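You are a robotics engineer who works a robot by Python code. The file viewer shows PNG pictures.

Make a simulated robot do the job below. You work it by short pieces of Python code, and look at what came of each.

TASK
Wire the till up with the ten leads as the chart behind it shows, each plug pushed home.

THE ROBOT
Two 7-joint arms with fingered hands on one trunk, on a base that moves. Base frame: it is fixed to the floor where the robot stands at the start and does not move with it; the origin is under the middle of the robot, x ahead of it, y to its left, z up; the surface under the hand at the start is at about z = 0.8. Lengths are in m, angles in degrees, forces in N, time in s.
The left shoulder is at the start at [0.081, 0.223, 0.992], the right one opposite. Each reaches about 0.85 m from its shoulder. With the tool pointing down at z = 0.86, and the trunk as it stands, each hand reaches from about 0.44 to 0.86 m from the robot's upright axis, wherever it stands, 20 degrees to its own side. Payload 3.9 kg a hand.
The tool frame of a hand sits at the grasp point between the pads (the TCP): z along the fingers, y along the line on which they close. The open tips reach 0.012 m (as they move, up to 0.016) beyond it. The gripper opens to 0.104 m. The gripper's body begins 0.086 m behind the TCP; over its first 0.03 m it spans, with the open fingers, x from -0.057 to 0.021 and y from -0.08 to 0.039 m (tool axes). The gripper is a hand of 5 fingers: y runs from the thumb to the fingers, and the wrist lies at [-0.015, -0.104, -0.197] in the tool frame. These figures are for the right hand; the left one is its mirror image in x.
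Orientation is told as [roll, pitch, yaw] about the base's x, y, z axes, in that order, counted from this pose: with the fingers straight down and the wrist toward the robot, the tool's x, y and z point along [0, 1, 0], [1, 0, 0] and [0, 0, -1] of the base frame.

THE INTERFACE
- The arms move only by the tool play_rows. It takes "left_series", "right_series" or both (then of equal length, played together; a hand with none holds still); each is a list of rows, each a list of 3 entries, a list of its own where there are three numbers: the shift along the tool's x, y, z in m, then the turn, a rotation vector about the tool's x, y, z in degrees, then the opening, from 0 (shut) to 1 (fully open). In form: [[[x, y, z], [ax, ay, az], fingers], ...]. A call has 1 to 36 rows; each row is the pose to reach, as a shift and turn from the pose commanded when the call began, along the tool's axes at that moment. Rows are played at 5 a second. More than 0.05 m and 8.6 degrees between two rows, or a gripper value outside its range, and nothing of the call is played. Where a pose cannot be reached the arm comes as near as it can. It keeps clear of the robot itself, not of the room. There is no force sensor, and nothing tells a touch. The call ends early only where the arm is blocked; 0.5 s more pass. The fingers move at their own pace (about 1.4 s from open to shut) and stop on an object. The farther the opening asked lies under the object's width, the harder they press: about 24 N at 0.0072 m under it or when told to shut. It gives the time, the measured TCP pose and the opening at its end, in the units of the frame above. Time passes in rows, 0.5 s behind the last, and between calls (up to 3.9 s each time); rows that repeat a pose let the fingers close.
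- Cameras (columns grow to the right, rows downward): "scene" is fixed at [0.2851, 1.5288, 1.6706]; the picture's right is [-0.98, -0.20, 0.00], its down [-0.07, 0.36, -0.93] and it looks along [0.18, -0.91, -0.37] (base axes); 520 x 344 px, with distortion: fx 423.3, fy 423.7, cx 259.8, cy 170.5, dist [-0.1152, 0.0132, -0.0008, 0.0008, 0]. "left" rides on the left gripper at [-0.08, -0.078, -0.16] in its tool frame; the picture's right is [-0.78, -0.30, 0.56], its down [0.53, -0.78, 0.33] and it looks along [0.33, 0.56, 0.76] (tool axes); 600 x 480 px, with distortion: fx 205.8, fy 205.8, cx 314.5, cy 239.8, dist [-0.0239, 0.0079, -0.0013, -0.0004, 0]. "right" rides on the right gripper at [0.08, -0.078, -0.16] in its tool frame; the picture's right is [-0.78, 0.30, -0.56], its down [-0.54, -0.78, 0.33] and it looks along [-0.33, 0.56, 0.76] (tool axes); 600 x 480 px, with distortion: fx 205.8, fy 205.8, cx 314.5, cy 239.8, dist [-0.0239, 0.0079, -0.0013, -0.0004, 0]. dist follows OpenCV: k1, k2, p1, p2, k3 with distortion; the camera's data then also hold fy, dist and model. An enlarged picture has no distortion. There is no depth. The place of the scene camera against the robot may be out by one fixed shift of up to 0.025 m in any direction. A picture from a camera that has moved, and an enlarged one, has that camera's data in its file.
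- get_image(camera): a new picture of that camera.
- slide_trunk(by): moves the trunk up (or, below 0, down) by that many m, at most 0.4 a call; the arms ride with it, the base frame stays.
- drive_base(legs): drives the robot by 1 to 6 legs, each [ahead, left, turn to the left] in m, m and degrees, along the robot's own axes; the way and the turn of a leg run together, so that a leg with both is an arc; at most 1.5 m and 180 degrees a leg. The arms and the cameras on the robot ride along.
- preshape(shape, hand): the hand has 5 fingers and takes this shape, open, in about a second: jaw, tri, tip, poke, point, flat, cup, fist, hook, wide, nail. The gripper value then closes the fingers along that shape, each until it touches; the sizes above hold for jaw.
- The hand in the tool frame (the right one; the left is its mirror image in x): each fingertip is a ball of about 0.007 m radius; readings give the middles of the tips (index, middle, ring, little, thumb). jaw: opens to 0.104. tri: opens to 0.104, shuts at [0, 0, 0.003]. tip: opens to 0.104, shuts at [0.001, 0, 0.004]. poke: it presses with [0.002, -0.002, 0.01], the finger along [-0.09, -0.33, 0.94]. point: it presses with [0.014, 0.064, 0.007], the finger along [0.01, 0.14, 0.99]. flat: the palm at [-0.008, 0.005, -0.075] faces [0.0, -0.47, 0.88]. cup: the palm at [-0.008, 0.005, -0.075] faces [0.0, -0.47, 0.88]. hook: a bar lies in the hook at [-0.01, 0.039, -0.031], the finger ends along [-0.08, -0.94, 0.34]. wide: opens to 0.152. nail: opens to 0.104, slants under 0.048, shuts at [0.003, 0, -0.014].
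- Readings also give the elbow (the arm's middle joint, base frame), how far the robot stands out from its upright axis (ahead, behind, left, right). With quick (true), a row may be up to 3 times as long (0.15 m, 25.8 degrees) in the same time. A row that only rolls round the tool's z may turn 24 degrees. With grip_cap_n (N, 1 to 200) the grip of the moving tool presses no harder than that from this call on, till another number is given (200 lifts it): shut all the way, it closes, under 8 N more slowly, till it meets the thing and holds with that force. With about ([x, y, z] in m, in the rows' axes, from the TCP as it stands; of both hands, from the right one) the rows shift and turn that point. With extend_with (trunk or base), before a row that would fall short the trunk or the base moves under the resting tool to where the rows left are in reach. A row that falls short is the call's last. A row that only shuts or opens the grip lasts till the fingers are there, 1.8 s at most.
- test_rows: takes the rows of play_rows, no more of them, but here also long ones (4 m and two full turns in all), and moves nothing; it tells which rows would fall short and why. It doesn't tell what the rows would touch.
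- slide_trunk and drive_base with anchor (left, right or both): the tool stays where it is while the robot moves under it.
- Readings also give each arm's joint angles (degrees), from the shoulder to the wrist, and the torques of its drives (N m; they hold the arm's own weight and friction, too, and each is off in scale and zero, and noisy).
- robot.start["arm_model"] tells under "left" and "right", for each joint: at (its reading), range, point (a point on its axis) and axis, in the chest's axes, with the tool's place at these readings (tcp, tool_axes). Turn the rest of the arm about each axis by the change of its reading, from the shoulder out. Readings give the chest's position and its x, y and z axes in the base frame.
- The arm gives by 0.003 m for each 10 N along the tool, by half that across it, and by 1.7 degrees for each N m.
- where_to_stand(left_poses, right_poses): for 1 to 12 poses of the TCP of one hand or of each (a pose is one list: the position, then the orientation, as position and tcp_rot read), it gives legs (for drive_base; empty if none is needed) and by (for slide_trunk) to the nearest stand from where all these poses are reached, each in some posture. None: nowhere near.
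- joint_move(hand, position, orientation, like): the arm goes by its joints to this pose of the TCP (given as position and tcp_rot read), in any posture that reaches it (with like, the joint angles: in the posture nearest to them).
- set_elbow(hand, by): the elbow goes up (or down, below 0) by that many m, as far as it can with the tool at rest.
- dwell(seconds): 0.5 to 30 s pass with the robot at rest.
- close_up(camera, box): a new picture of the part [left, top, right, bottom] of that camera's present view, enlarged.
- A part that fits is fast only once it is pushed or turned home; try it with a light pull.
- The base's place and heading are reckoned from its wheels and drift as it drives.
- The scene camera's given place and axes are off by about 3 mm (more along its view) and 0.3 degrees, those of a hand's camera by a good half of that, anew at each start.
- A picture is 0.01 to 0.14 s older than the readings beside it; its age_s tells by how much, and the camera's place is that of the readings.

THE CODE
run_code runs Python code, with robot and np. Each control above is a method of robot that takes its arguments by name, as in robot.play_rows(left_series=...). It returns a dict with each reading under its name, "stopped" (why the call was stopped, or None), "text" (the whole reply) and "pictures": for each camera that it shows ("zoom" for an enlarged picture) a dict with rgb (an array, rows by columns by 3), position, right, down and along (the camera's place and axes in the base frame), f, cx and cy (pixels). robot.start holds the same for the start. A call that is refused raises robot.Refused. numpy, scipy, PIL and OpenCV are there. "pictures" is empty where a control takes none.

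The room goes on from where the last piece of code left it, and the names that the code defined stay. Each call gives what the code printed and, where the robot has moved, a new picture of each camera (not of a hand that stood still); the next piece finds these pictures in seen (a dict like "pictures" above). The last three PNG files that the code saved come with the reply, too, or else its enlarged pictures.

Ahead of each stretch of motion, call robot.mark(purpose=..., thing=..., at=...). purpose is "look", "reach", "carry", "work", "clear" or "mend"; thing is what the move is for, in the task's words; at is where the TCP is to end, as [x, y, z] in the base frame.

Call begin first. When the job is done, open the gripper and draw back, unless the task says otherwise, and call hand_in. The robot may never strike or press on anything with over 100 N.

Request:
begin()

```text
The code runs in /workdir/runs/start0.
t: 0.0
left_position: [0.4769, 0.2884, 1.0884]
left_tcp_rot: [0.0, 0.0, 0.1]
left_finger_gap: 0.104
left_shape: jaw
left_fingertips: [[-0.0059, 0.0572, 0.003], [0.0108, 0.059, 0.0036], [0.0283, 0.06, -0.0002], [0.0434, 0.0571, -0.0184], [0.0001, -0.059, 0.0014]]
left_joint angles: [119.4, 53.6, -48.7, 103.8, 82.1, -115.3, 43.7]
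left_joint torques: [11.17, -2.56, 5.35, -1.59, -0.51, 0.58, -0.01]
left_elbow: [0.2759, 0.479, 1.0582]
right_position: [0.4407, -0.1523, 1.1424]
right_tcp_rot: [0.0, 0.2, -0.1]
right_finger_gap: 0.1035
right_shape: jaw
right_fingertips: [[0.0062, 0.0587, 0.0025], [-0.0114, 0.0594, 0.004], [-0.0276, 0.0593, -0.0003], [-0.0435, 0.0565, -0.0188], [-0.0001, -0.0595, 0.0022]]
right_joint angles: [138.9, 36.6, -63.2, 100.5, -87.3, 115.3, -116.0]
right_joint torques: [11.81, -1.11, 4.26, -1.45, -0.56, -0.12, 0.1]
right_elbow: [0.3014, -0.4046, 1.1535]
trunk travel left (down, up): [-0.125, 0.266]
robot x, y, heading: [0.0025, -0.0018, -0.1]
stands out: [0.553, 0.439, 0.558, 0.48]
chest position: [0.0447, 0.0002, 1.0012]
chest axes: [[0.968, -0.0001, -0.2509], [0.0, 1.0, -0.0006], [0.2509, 0.0006, 0.968]]
at 0 s; pictures: scene, right, left
```

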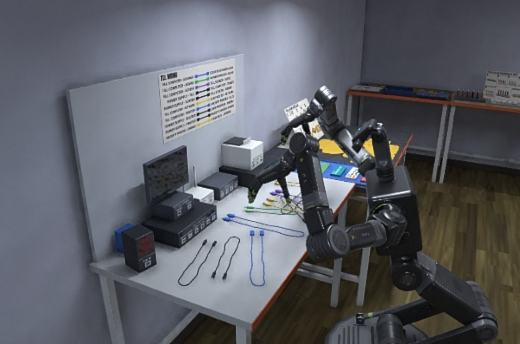

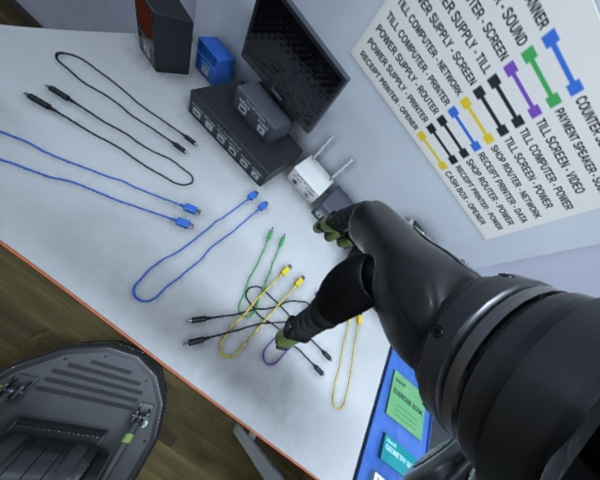

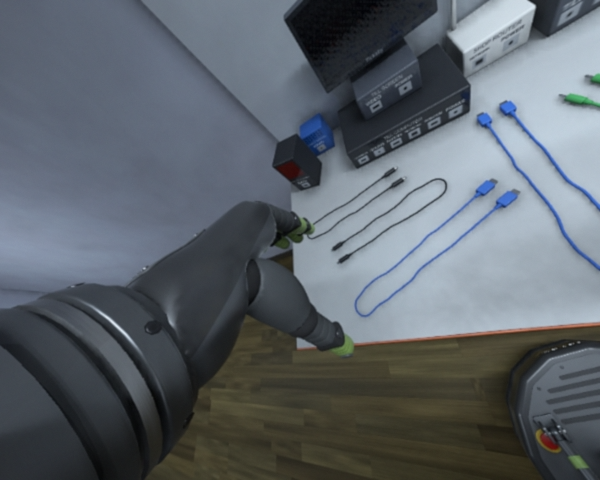

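```python
print(robot.start.keys())
for k,v in robot.start['pictures'].items():
    print(k,{a:(b if a!='rgb' else b.shape) for a,b in v.items()})
print(robot.start['arm_model'])
r=robot.close_up(camera='scene',box=[150,50,250,150])
print(r['text'])
print({a:(b if a!='rgb' else b.shape) for a,b in r['pictures']['zoom'].items()})
r=robot.close_up(camera='right',box=[340,0,600,250])
r=robot.close_up(camera='scene',box=[100,120,340,310])
```

```text
dict_keys(['stopped', 'text', 't', 'left_position', 'left_tcp_rot', 'left_finger_gap', 'left_shape', 'left_fingertips', 'left_joint angles', 'left_joint torques', 'left_elbow', 'right_position', 'right_tcp_rot', 'right_finger_gap', 'right_shape', 'right_fingertips', 'right_joint angles', 'right_joint torques', 'right_elbow', 'trunk travel left (down, up)', 'robot x, y, heading', 'stands out', 'chest position', 'chest axes', 'pictures', 'arm_model'])
scene {'position': array([0.2851, 1.5288, 1.6706]), 'right': array([-0.9806, -0.196 ,  0.    ]), 'down': array([-0.0716,  0.3584, -0.9308]), 'along': array([ 0.1824, -0.9128, -0.3655]), 'f': 423.3, 'cx': 259.8, 'cy': 170.5, 'fy': 423.7, 'dist': array([-0.1152,  0.0132, -0.0008,  0.0008,  0.    ]), 'model': 'radial', 'age_s': 0.094, 'rgb': (344, 520, 3)}
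right {'position': array([ 0.3612, -0.0712,  1.3019]), 'right': array([ 0.2966, -0.7751,  0.5579]), 'down': array([-0.7771, -0.5355, -0.3308]), 'along': array([ 0.5551, -0.3354, -0.7611]), 'f': 205.8, 'cx': 314.5, 'cy': 239.8, 'fy': 205.8, 'dist': array([-0.0239,  0.0079, -0.0013, -0.0004,  0.    ]), 'model': 'radial', 'age_s': 0.114, 'rgb': (480, 600, 3)}
left {'position': array([0.399 , 0.2078, 1.2494]), 'right': array([-0.2968, -0.7759, -0.5567]), 'down': array([-0.7771,  0.535 , -0.3315]), 'along': array([ 0.555 ,  0.3343, -0.7617]), 'f': 205.8, 'cx': 314.5, 'cy': 239.8, 'fy': 205.8, 'dist': array([-0.0239,  0.0079, -0.0013, -0.0004,  0.    ]), 'model': 'radial', 'age_s': 0.099, 'rgb': (480, 600, 3)}
{'left': {'at': [119.44, 53.6, -48.72, 103.82, 82.11, -115.27, 43.74], 'range': [[-66.0, 170.0], [-23.0, 147.0], [-147.0, 147.0], [2.0, 144.0], [-164.0, 164.0], [-115.0, 115.0], [-172.0, 172.0]], 'point': [[0.0377, 0.153, 0.0003], [0.0377, 0.2225, 0.0004], [0.0884, 0.3016, 0.0292], [0.2108, 0.4772, 0.1139], [0.2287, 0.4302, 0.1989], [0.2434, 0.3015, 0.3586], [0.2865, 0.3015, 0.3245]], 'axis': [[0.0001, -1.0, -0.0006], [-0.4934, -0.0006, 0.8698], [-0.516, -0.8048, -0.2933], [0.8328, -0.3912, -0.3918], [-0.0716, 0.6256, -0.7768], [-0.4294, -0.7223, -0.5421], [-0.7836, -0.0005, 0.6213]], 'slides': [False, False, False, False, False, False, False], 'tcp': [0.3942, 0.2866, 0.1941], 'tool_axes': [[-0.0002, 1.0, 0.0005], [0.9678, 0.0001, 0.2519], [0.2519, 0.0005, -0.9678]]}, 'right': {'at': [138.9, 36.57, -63.16, 100.46, -87.31, 115.25, -115.99], 'range': [[-66.0, 170.0], [-23.0, 147.0], [-147.0, 147.0], [2.0, 144.0], [-164.0, 164.0], [-115.0, 115.0], [-172.0, 172.0]], 'point': [[0.0378, -0.1541, 0.0001], [0.0378, -0.2236, 0.0001], [0.0896, -0.2822, 0.0597], [0.2105, -0.4046, 0.2126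], [0.2124, -0.335, 0.2828], [0.1942, -0.1679, 0.4013], [0.2373, -0.1679, 0.3671]], 'axis': [[0.0001, -1.0, -0.0006], [0.755, 0.0005, -0.6557], [0.5267, -0.596, 0.6061], [-0.85, -0.3629, 0.3818], [-0.0882, 0.8126, 0.5761], [-0.5586, 0.4385, -0.704], [0.7835, 0.0005, -0.6214]], 'slides': [False, False, False, False, False, False, False], 'tcp': [0.345, -0.1528, 0.2367], 'tool_axes': [[-0.0002, 1.0, 0.0005], [0.9678, 0.0001, 0.2518], [0.2518, 0.0006, -0.9678]]}}
3.40 times; it has an f, cx and cy of its own
{'position': array([0.2851, 1.5288, 1.6706]), 'right': array([-0.9806, -0.196 ,  0.    ]), 'down': array([-0.0716,  0.3584, -0.9308]), 'along': array([ 0.1824, -0.9128, -0.3655]), 'f': 1438.8, 'cx': 466.7, 'cy': 416.1, 'age_s': 0.094, 'rgb': (347, 520, 3)}
at 0 s; pictures: 002_zoom.png, 003_zoom.png, 004_zoom.png
```

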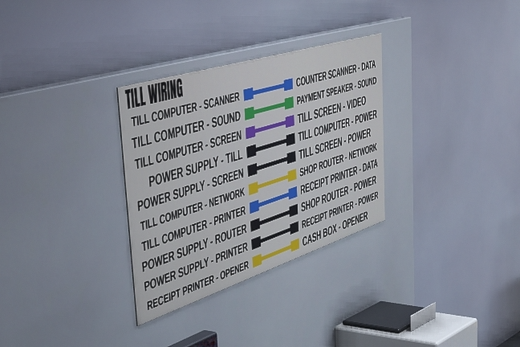

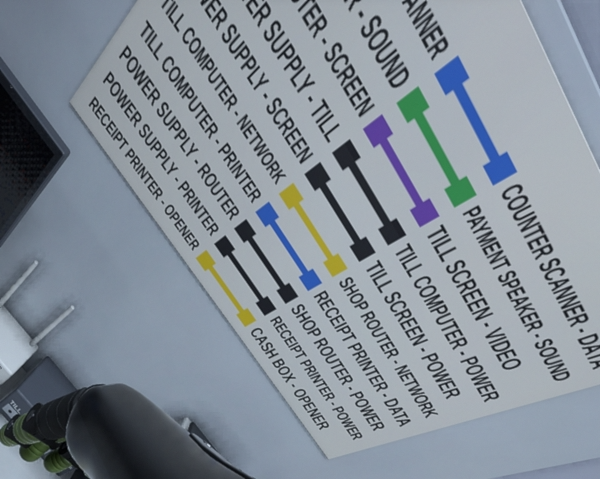

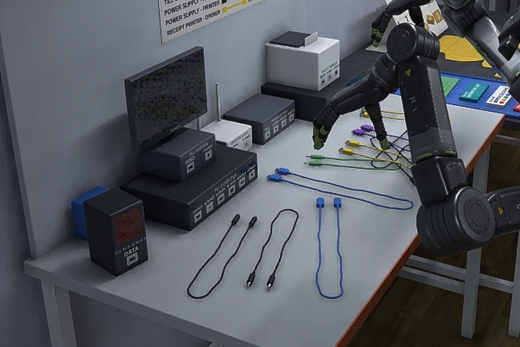

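```python
import cv2, os
from PIL import Image
def zoom(cam,box,name=None):
    r=robot.close_up(camera=cam,box=list(box))
    p=r['pictures']['zoom']
    return p
def save(img,name,scale=1):
    im=Image.fromarray(np.ascontiguousarray(img).astype(np.uint8))
    if scale!=1: im=im.resize((int(im.width*scale),int(im.height*scale)),Image.LANCZOS)
    im.save(name)
a=zoom('left',[335,60,485,180]); b=zoom('left',[260,105,360,195]); c=zoom('left',[440,0,600,128])
print(a['rgb'].shape)
save(a['rgb'],'a.png',1.6);save(b['rgb'],'b.png',1.6);save(c['rgb'],'c.png',1.6)
```

```text
(479, 600, 3)
at 0 s; pictures: a.png, b.png, c.png
```

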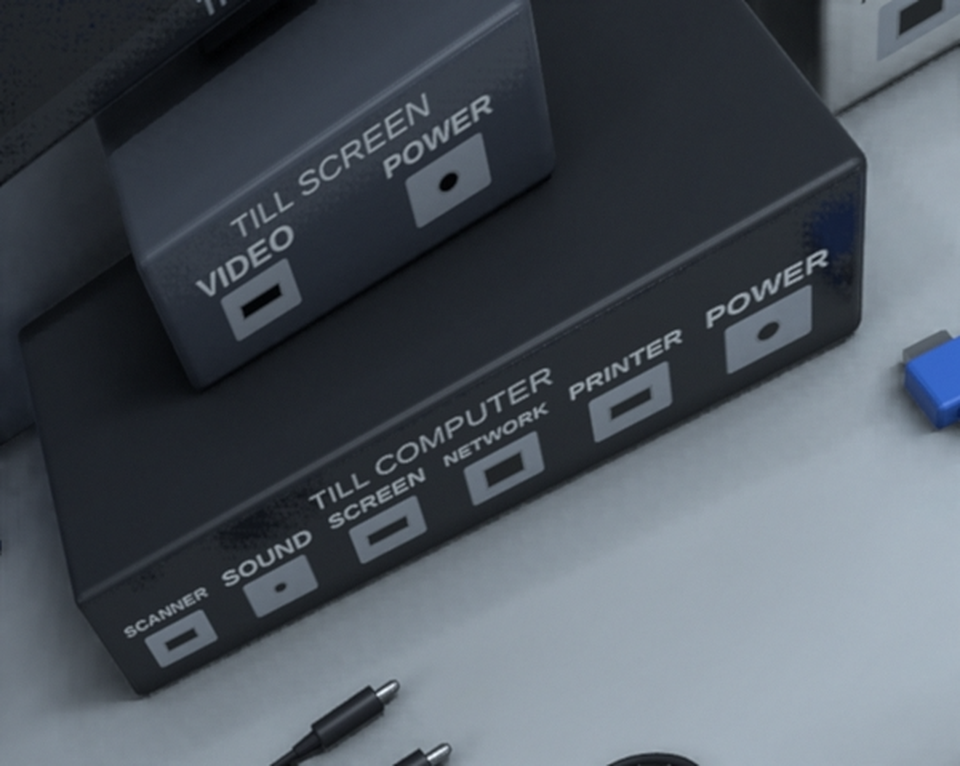

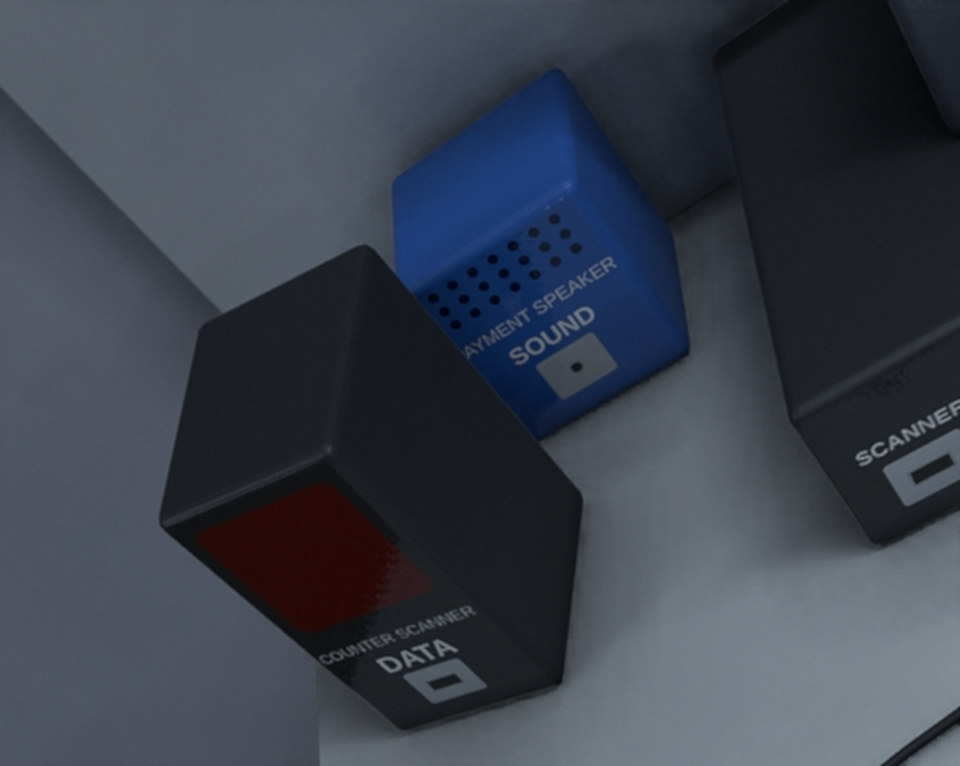

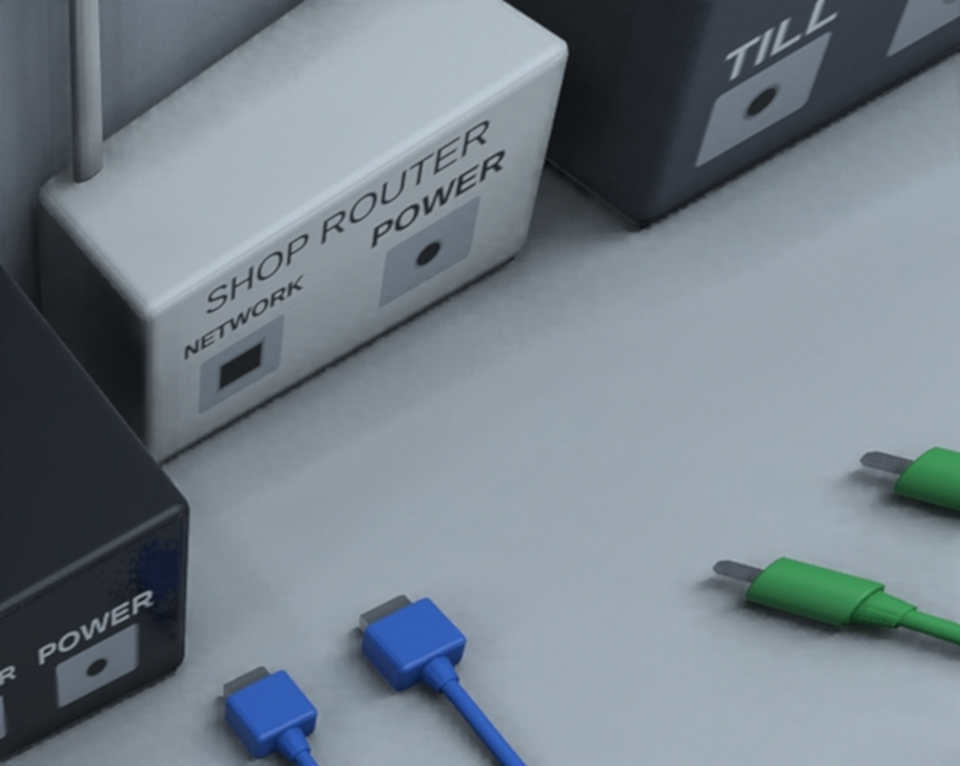

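```python
a=zoom('right',[175,210,375,410]); b=zoom('scene',[200,130,290,200]); c=zoom('scene',[225,165,320,235])
save(a['rgb'],'a.png',2);save(b['rgb'],'b.png',2);save(c['rgb'],'c.png',2)
```

```text
at 0 s; pictures: a.png, b.png, c.png
```

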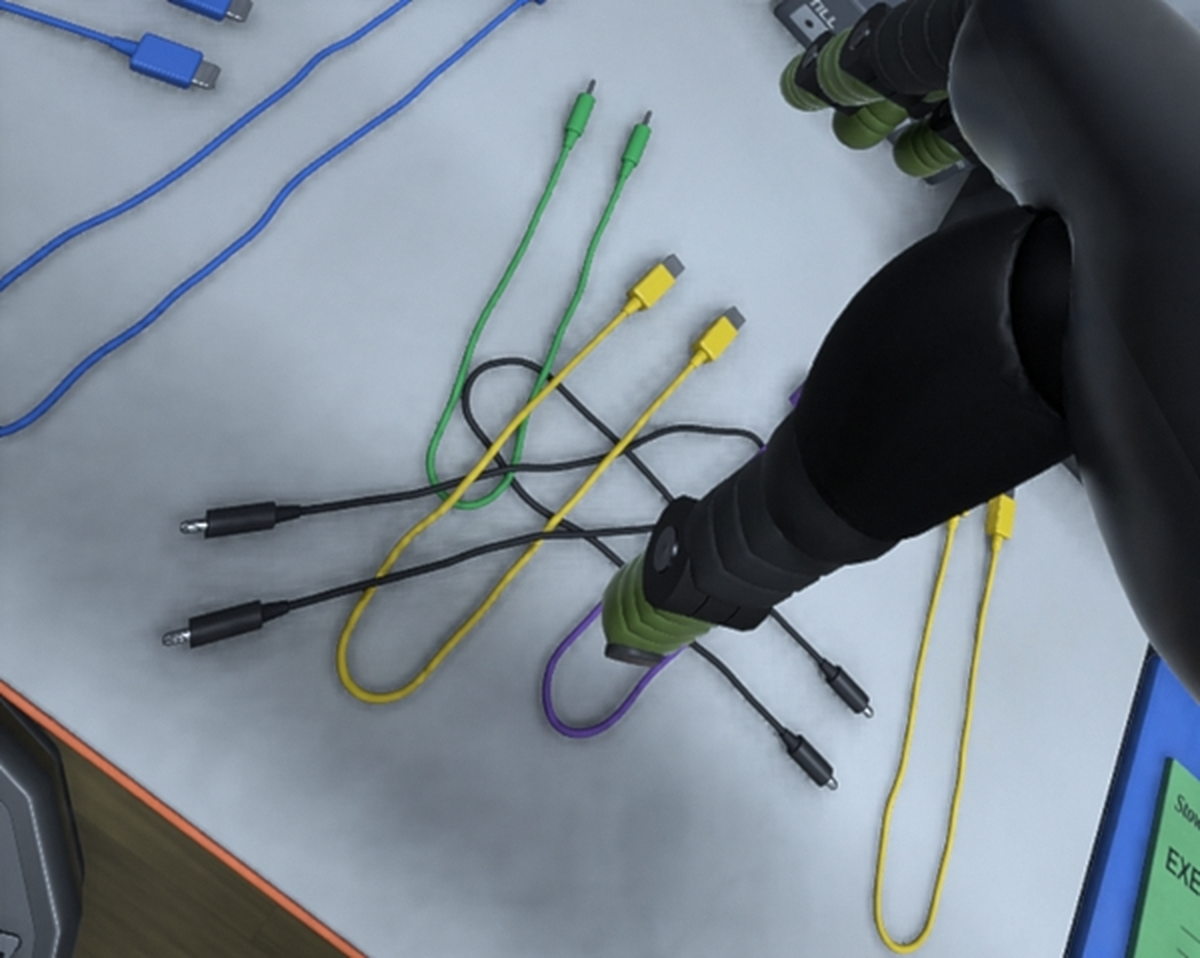

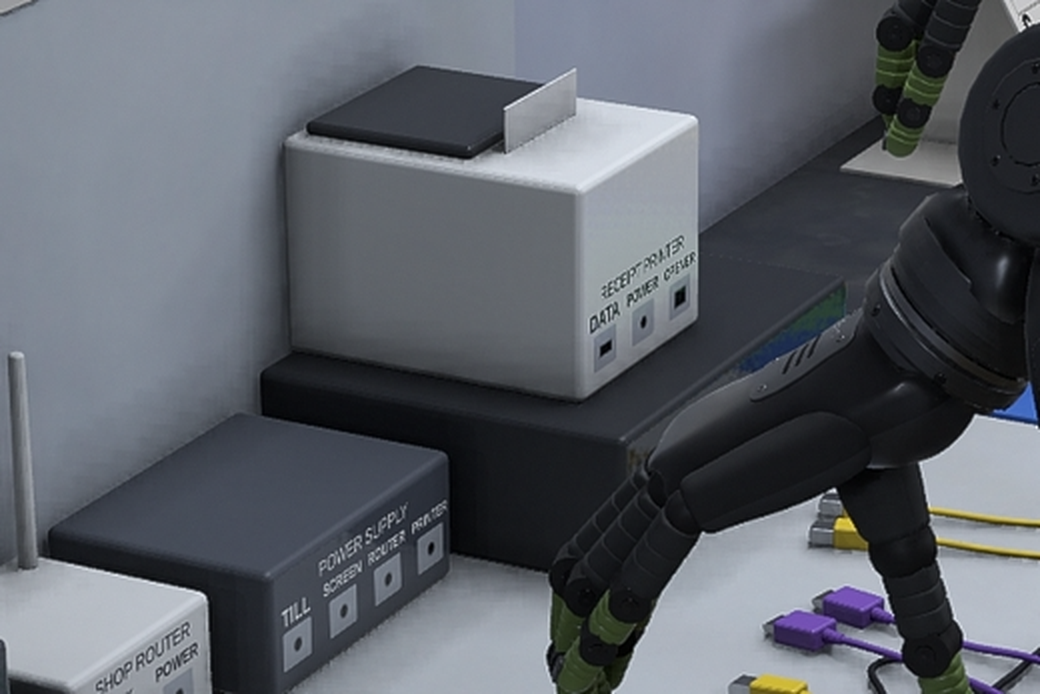

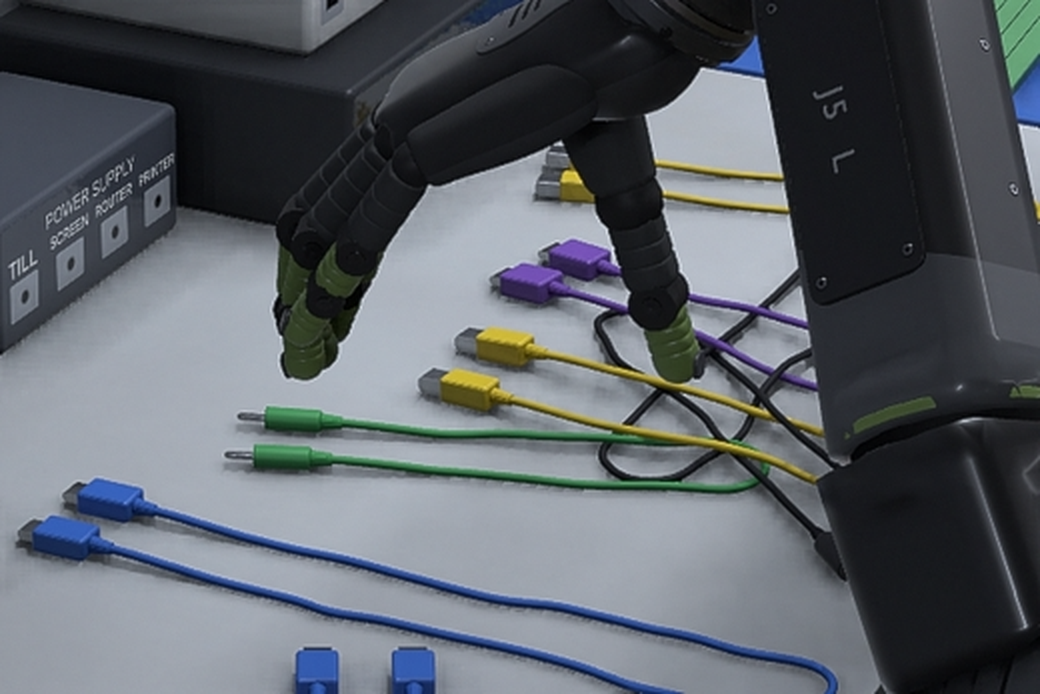

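```python
import time
from scipy.spatial.transform import Rotation as Rot
from scipy.optimize import least_squares
def camR(p): return np.array([p['right'],p['down'],p['along']])
def ray(p,u,v):
    x=(u-p['cx'])/p['f']; y=(v-p['cy'])/p.get('fy',p['f'])
    if 'dist' in p:
        K=np.array([[p['f'],0,p['cx']],[0,p.get('fy',p['f']),p['cy']],[0,0,1]])
        x,y=cv2.undistortPoints(np.array([[[u,v]]],float),K,np.array(p['dist']))[0,0]
    d=camR(p).T@np.array([x,y,1.]); return d/np.linalg.norm(d)
def proj(p,P):
    P=np.asarray(P,float); sh=P.shape[:-1]
    c=(P.reshape(-1,3)-p['position'])@camR(p).T
    z=np.where(c[:,2]>1e-4,c[:,2],np.nan)
    x=c[:,0]/z;y=c[:,1]/z
    if 'dist' in p:
        k1,k2,p1,p2,k3=p['dist']; r2=x*x+y*y; g=1+k1*r2+k2*r2**2+k3*r2**3
        x,y=x*g+2*p1*x*y+p2*(r2+2*x*x), y*g+p1*(r2+2*y*y)+2*p2*x*y
    return np.stack([x*p['f']+p['cx'],y*p.get('fy',p['f'])+p['cy']],-1).reshape(sh+(2,))
def hit(p,u,v,axis=2,val=0.8):
    d=ray(p,u,v); t=(val-p['position'][axis])/d[axis]; return p['position']+t*d
def tri(obs):
    A=np.zeros((3,3));b=np.zeros(3)
    for p,u,v in obs:
        d=ray(p,u,v);M=np.eye(3)-np.outer(d,d);A+=M;b+=M@p['position']
    X=np.linalg.solve(A,b)
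    res=[np.linalg.norm(np.cross(X-p['position'],ray(p,u,v))) for p,u,v in obs]
    return X,np.round(res,4)
def tiles(cam,box,w=100,h=80,ov=6):
    out=[]
    xs=np.arange(box[0],box[2]-ov,w-ov); ys=np.arange(box[1],box[3]-ov,h-ov)
    W,H=(520,344) if cam=='scene' else (600,480)
    for y in ys:
        for x in xs:
            x0=min(x,W-w);y0=min(y,H-h)
            out.append(zoom(cam,[int(x0),int(y0),int(x0+w),int(y0+h)]))
    return out
def warp(pics,P):
    if isinstance(pics,dict): pics=[pics]
    out=np.zeros(P.shape[:2]+(3,),np.uint8); best=np.full(P.shape[:2],-1.)
    for p in pics:
        uv=np.nan_to_num(proj(p,P),nan=-99).astype(np.float32); H,W=p['rgb'].shape[:2]
        m=np.minimum(np.minimum(uv[...,0],W-1-uv[...,0]),np.minimum(uv[...,1],H-1-uv[...,1]))
        sc=np.where(m>0,np.minimum(m,100)+p['f'],-1)
        s=sc>best
        if s.any():
            im=cv2.remap(p['rgb'],uv[...,0],uv[...,1],cv2.INTER_LINEAR); out[s]=im[s]; best[s]=sc[s]
    return out
def top(pics,xr,yr,z,res=0.001,grid=0.05):
    xs=np.arange(xr[1],xr[0],-res); ys=np.arange(yr[1],yr[0],-res)
    X,Y=np.meshgrid(xs,ys,indexing='ij'); im=warp(pics,np.stack([X,Y,np.full_like(X,z)],-1))
    if grid:
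        o=im.copy()
        for x in np.arange(np.ceil(xr[0]/grid)*grid,xr[1],grid):
            r=int(round((xr[1]-x)/res)); cv2.line(o,(0,r),(im.shape[1],r),(255,0,0),1); cv2.putText(im,'%.3g'%x,(0,r-2),0,0.4,(255,255,0),1);cv2.putText(o,'%.3g'%x,(0,r-2),0,0.4,(255,255,0),1)
        for y in np.arange(np.ceil(yr[0]/grid)*grid,yr[1],grid):
            c=int(round((yr[1]-y)/res)); cv2.line(o,(c,0),(c,im.shape[0]),(255,0,0),1); cv2.putText(im,'%.3g'%round(y,4),(c+2,10),0,0.4,(255,255,0),1);cv2.putText(o,'%.3g'%round(y,4),(c+2,10),0,0.4,(255,255,0),1)
        im=cv2.addWeighted(im,0.75,o,0.25,0)
    return im
t0=time.time()
S0={}
S0['left']=tiles('left',[260,0,600,340])
S0['right']=tiles('right',[0,0,400,430])
S0['scene']=tiles('scene',[100,125,345,300],w=86,h=57,ov=4)
print(time.time()-t0,[len(v) for v in S0.values()])
for k in S0: save(top(S0[k],[0.25,1.0],[-0.75,0.75],0.8,res=0.001),k+'.png')
```

```text
34.52484488487244 [20, 30, 12]
at 0 s; pictures: left.png, right.png, scene.png
```

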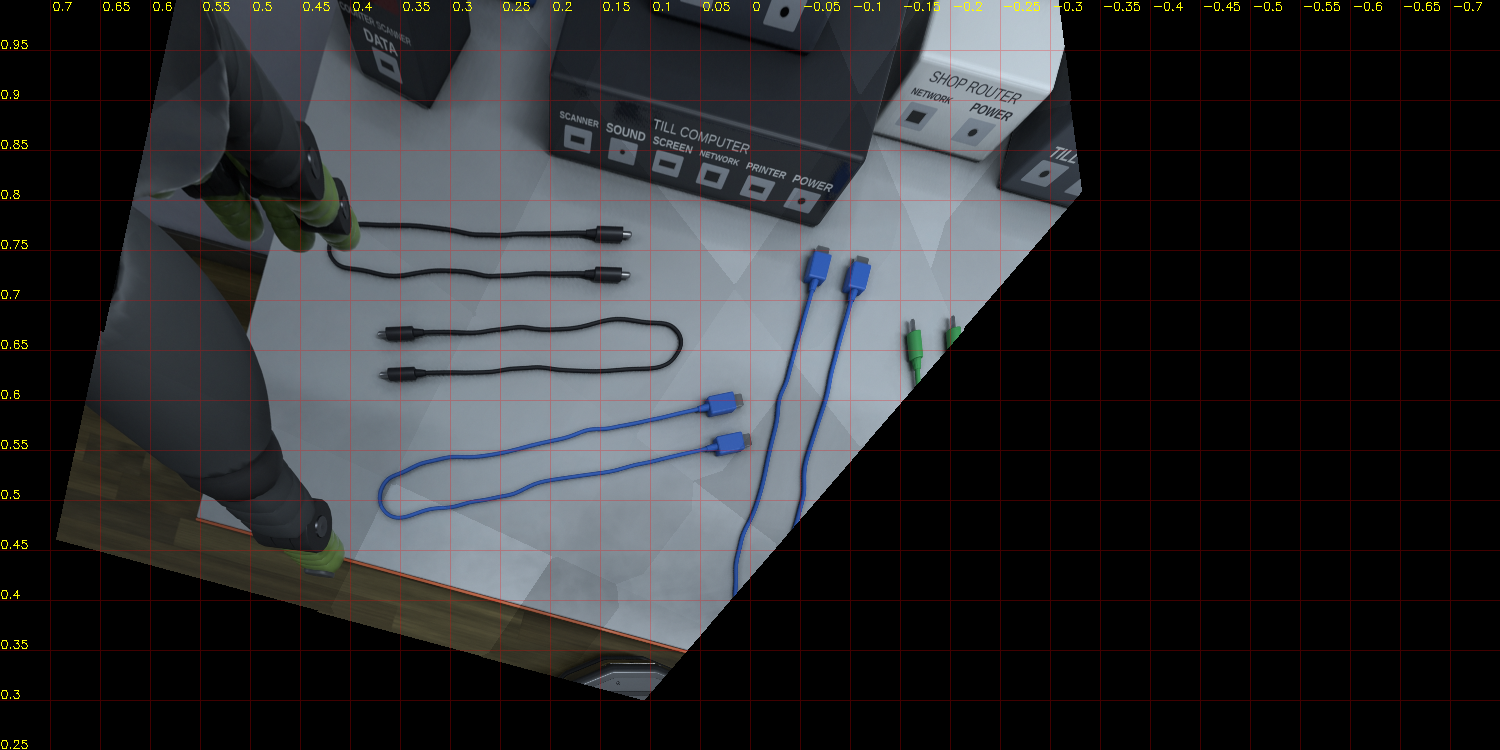

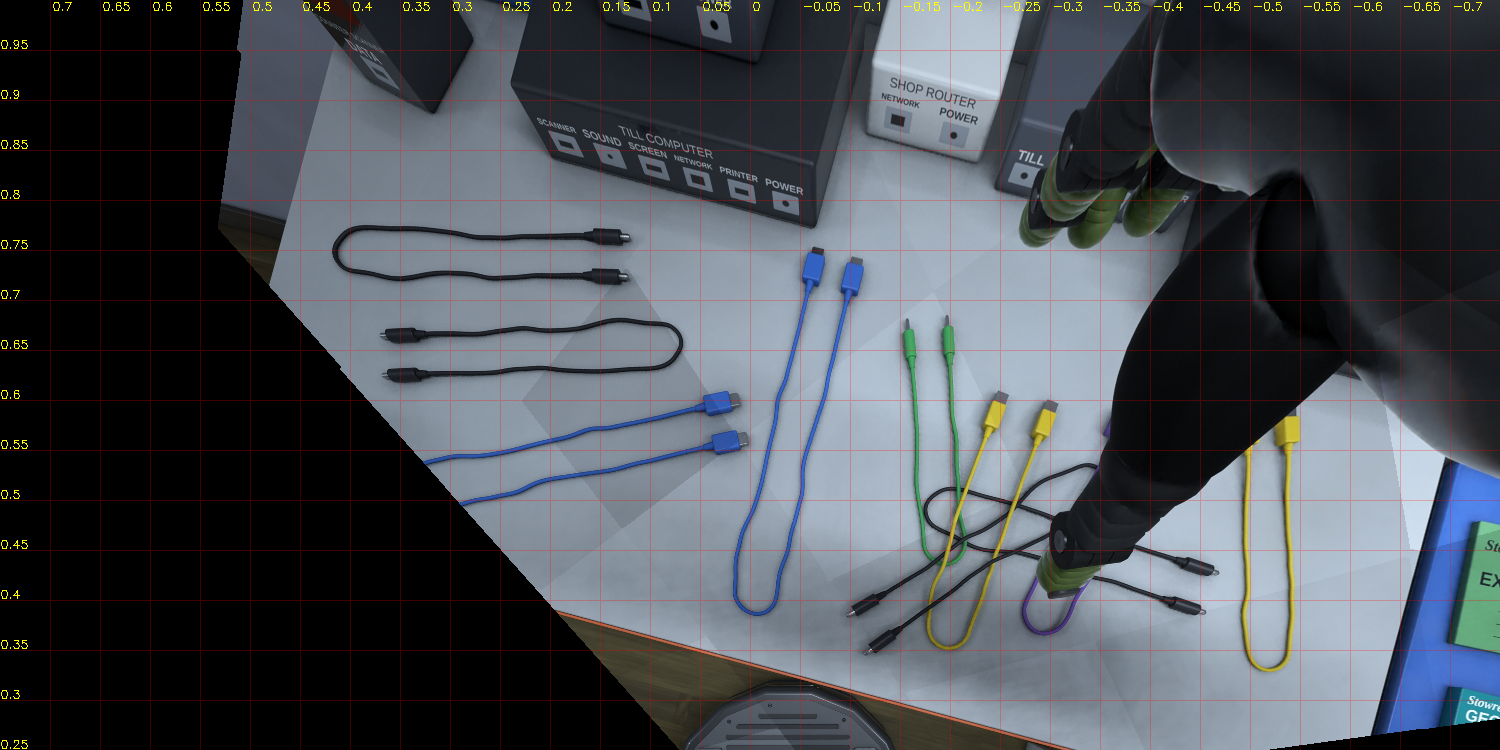

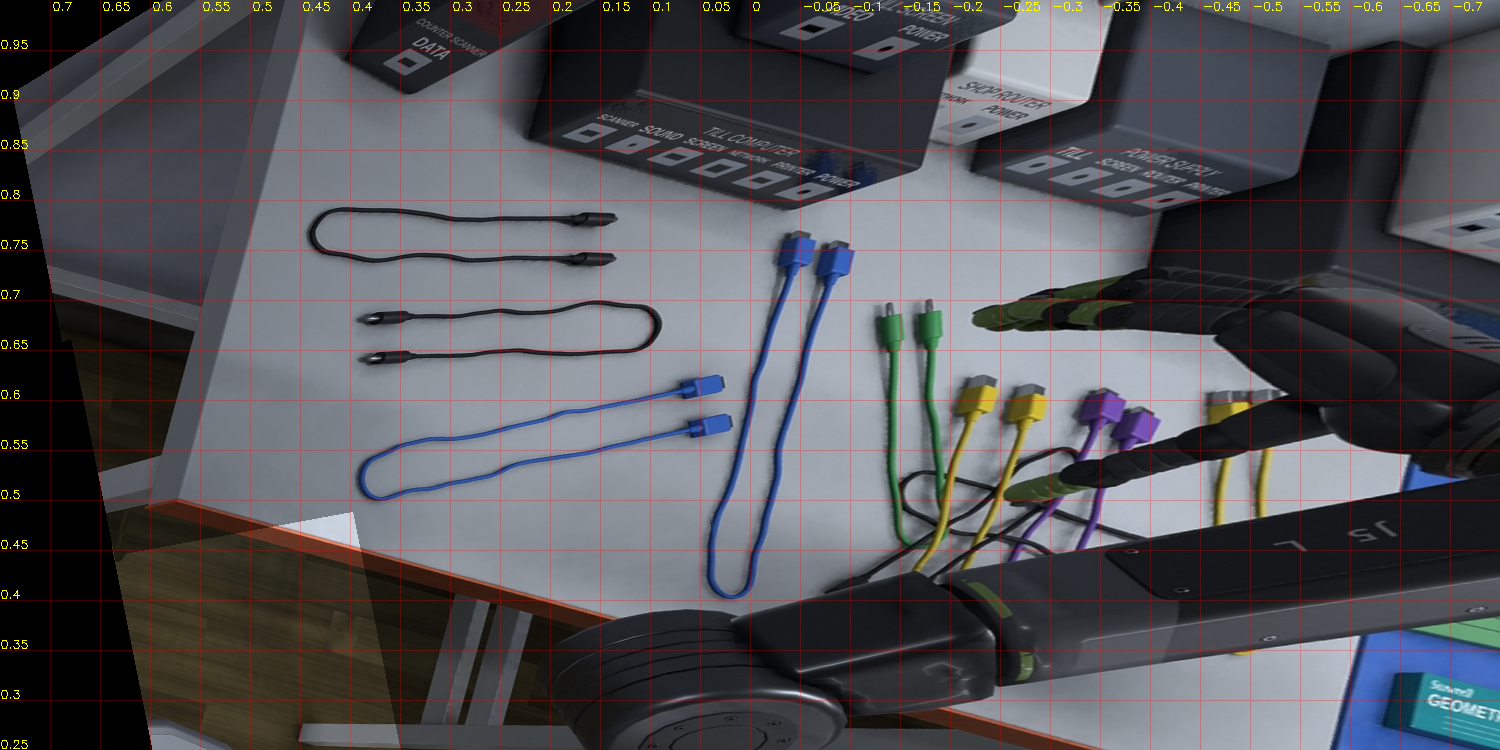

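```python
TH=np.radians(-15.2)
def setframe(th):
    global TH,RT
    TH=th; RT=Rot.from_euler('z',th).as_matrix()
setframe(TH)
def T2B(P): return np.asarray(P,float)@RT.T
def B2T(P): return np.asarray(P,float)@RT
def gridim(im,a1,b1,res,grid,alpha=0.25):
    # rows: a from a1 downward, cols: b from b1 rightward (decreasing)
    if not grid: return im
    im=np.ascontiguousarray(im); o=im.copy(); H,W=im.shape[:2]; T=[]
    for a in np.arange(np.ceil((a1-H*res)/grid)*grid,a1,grid):
        r=int(round((a1-a)/res)); cv2.line(o,(0,r),(W,r),(255,0,0),1); T.append(('%.4g'%round(a,4),(0,r-2)))
    for b in np.arange(np.ceil((b1-W*res)/grid)*grid,b1,grid):
        c=int(round((b1-b)/res)); cv2.line(o,(c,0),(c,H),(255,0,0),1); T.append(('%.4g'%round(b,4),(c+2,10)))
    im=cv2.addWeighted(im,1-alpha,o,alpha,0)
    for t,xy in T: cv2.putText(im,t,xy,0,0.4,(255,255,0),1)
    return im
def topT(pics,ur,vr,z,res=0.001,grid=0.05,gam=1):
    U,V=np.meshgrid(np.arange(ur[1],ur[0],-res),np.arange(vr[1],vr[0],-res),indexing='ij')
    im=warp(pics,T2B(np.stack([U,V,np.full_like(U,z)],-1)))
    if gam!=1: im=(255*(im/255.)**gam).astype(np.uint8)
    return gridim(im,ur[1],vr[1],res,grid)
def frontT(pics,u,vr,zr,res=0.00025,grid=0.01,gam=1):
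    Z,V=np.meshgrid(np.arange(zr[1],zr[0],-res),np.arange(vr[1],vr[0],-res),indexing='ij')
    im=warp(pics,T2B(np.stack([np.full_like(Z,u),V,Z],-1)))
    if gam!=1: im=(255*(im/255.)**gam).astype(np.uint8)
    return gridim(im,zr[1],vr[1],res,grid)
save(np.vstack([frontT(S0[k],0.763,[0.12,0.44],[0.79,0.87],gam=0.7) for k in ['left','right','scene']]),'a.png')
save(topT(S0['right'],[0.3,1.05],[-0.55,0.72],0.8),'b.png')
```

```text
at 0 s; pictures: a.png, b.png
```

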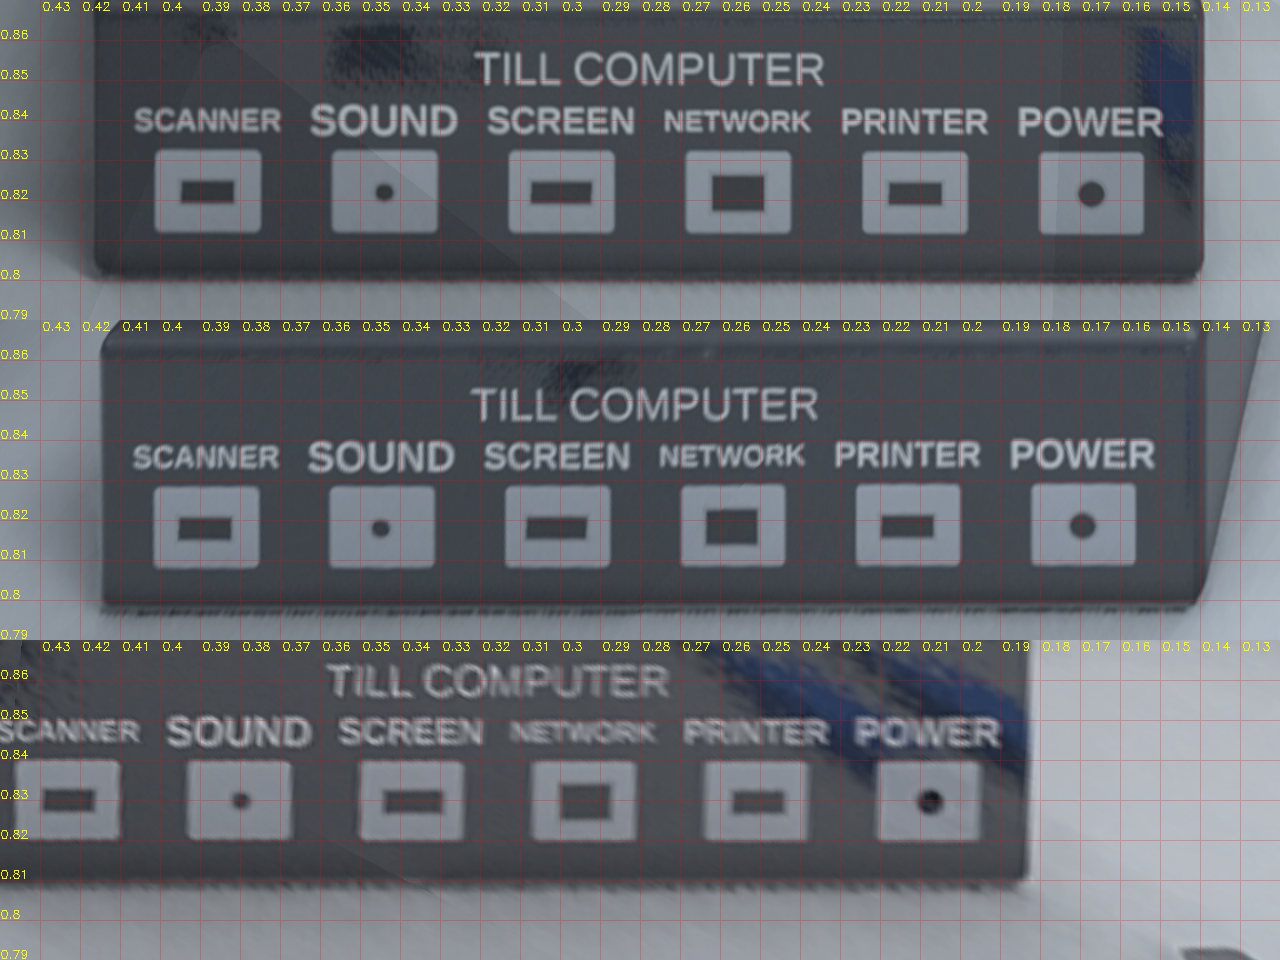

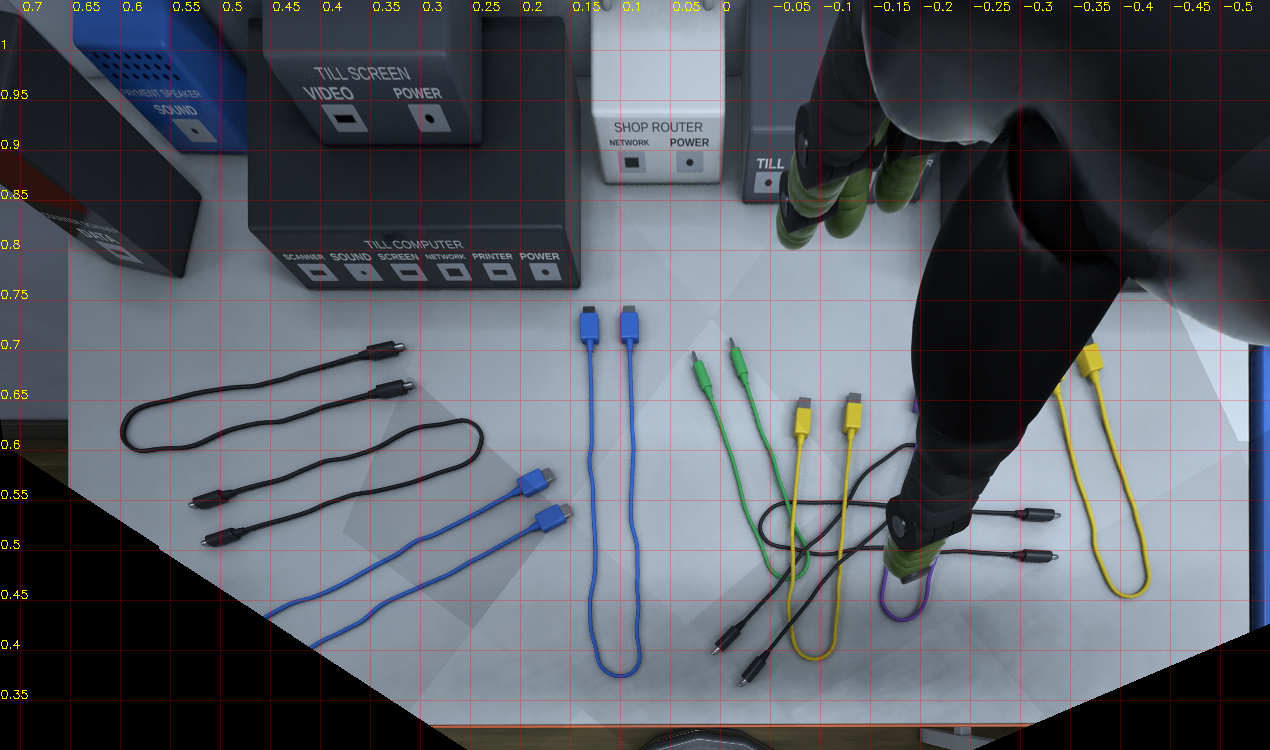

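```python
ims=[topT(S0['left'],[0.69,0.76],[0.07,0.15],0.805,res=0.0002,grid=0.01,gam=0.8),topT(S0['right'],[0.69,0.76],[0.07,0.15],0.805,res=0.0002,grid=0.01,gam=0.8),topT(S0['left'],[0.65,0.72],[0.29,0.37],0.806,res=0.0002,grid=0.01,gam=0.7)]
ims2=[topT(S0['right'],[0.64,0.72],[-0.04,0.04],0.805,res=0.0002,grid=0.01,gam=0.8),topT(S0['right'],[0.59,0.67],[-0.15,-0.07],0.806,res=0.0002,grid=0.01,gam=0.8),topT(S0['right'],[0.355,0.435],[-0.06,0.02],0.806,res=0.0002,grid=0.01,gam=0.7)]
def cat(ims,axis=1):
    o=1-axis; m=max(i.shape[o] for i in ims)
    out=[]
    for i in ims:
        pad=[(0,0),(0,0),(0,0)]; pad[o]=(0,m-i.shape[o]); pad[axis]=(0,4); out.append(np.pad(i,pad))
    return np.concatenate(out,axis)
save(cat([cat(ims),cat(ims2)],0),'a.png')
a=zoom('scene',[235,150,321,207]); b=zoom('scene',[215,195,280,238])
save(cat([a['rgb'],b['rgb']]),'b.png',1.5)
```

```text
at 0 s; pictures: a.png, b.png
```

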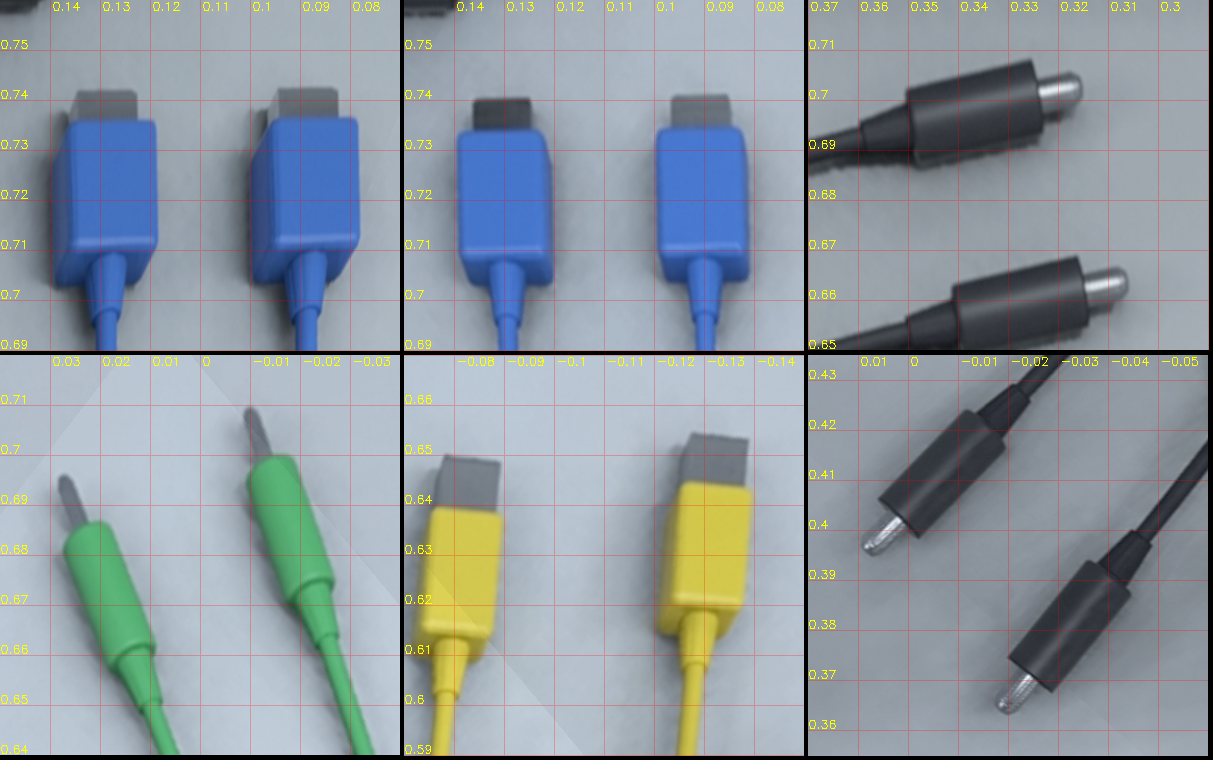

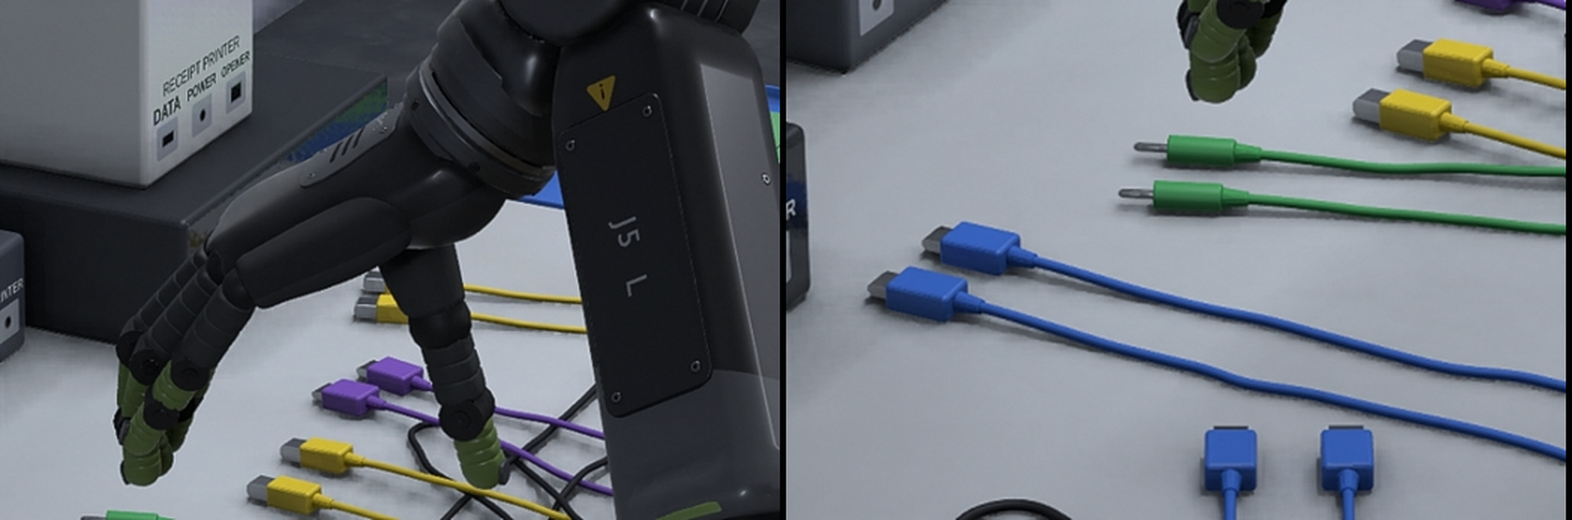

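```python
setframe(np.radians(-15.1))
save(cat([cat([frontT(S0[k],0.80,[0.18,0.40],[0.85,0.94],res=0.0004,gam=0.7),frontT(S0[k],0.865,[-0.08,0.14],[0.79,0.88],res=0.0004,gam=0.7)]) for k in ['left','right','scene']],0),'a.png')
save(cat([cat([frontT(S0[k],0.895,[0.40,0.62],[0.79,0.90],res=0.0004,gam=0.6),frontT(S0[k],0.79,[0.47,0.69],[0.79,0.90],res=0.0004,gam=0.6)]) for k in ['left','right','scene']],0),'b.png')
save(topT(S0['left'],[0.7,1.1],[0.3,0.75],0.80,res=0.0005,gam=0.6,grid=0.02),'c.png')
```

```text
at 0 s; pictures: a.png, b.png, c.png
```

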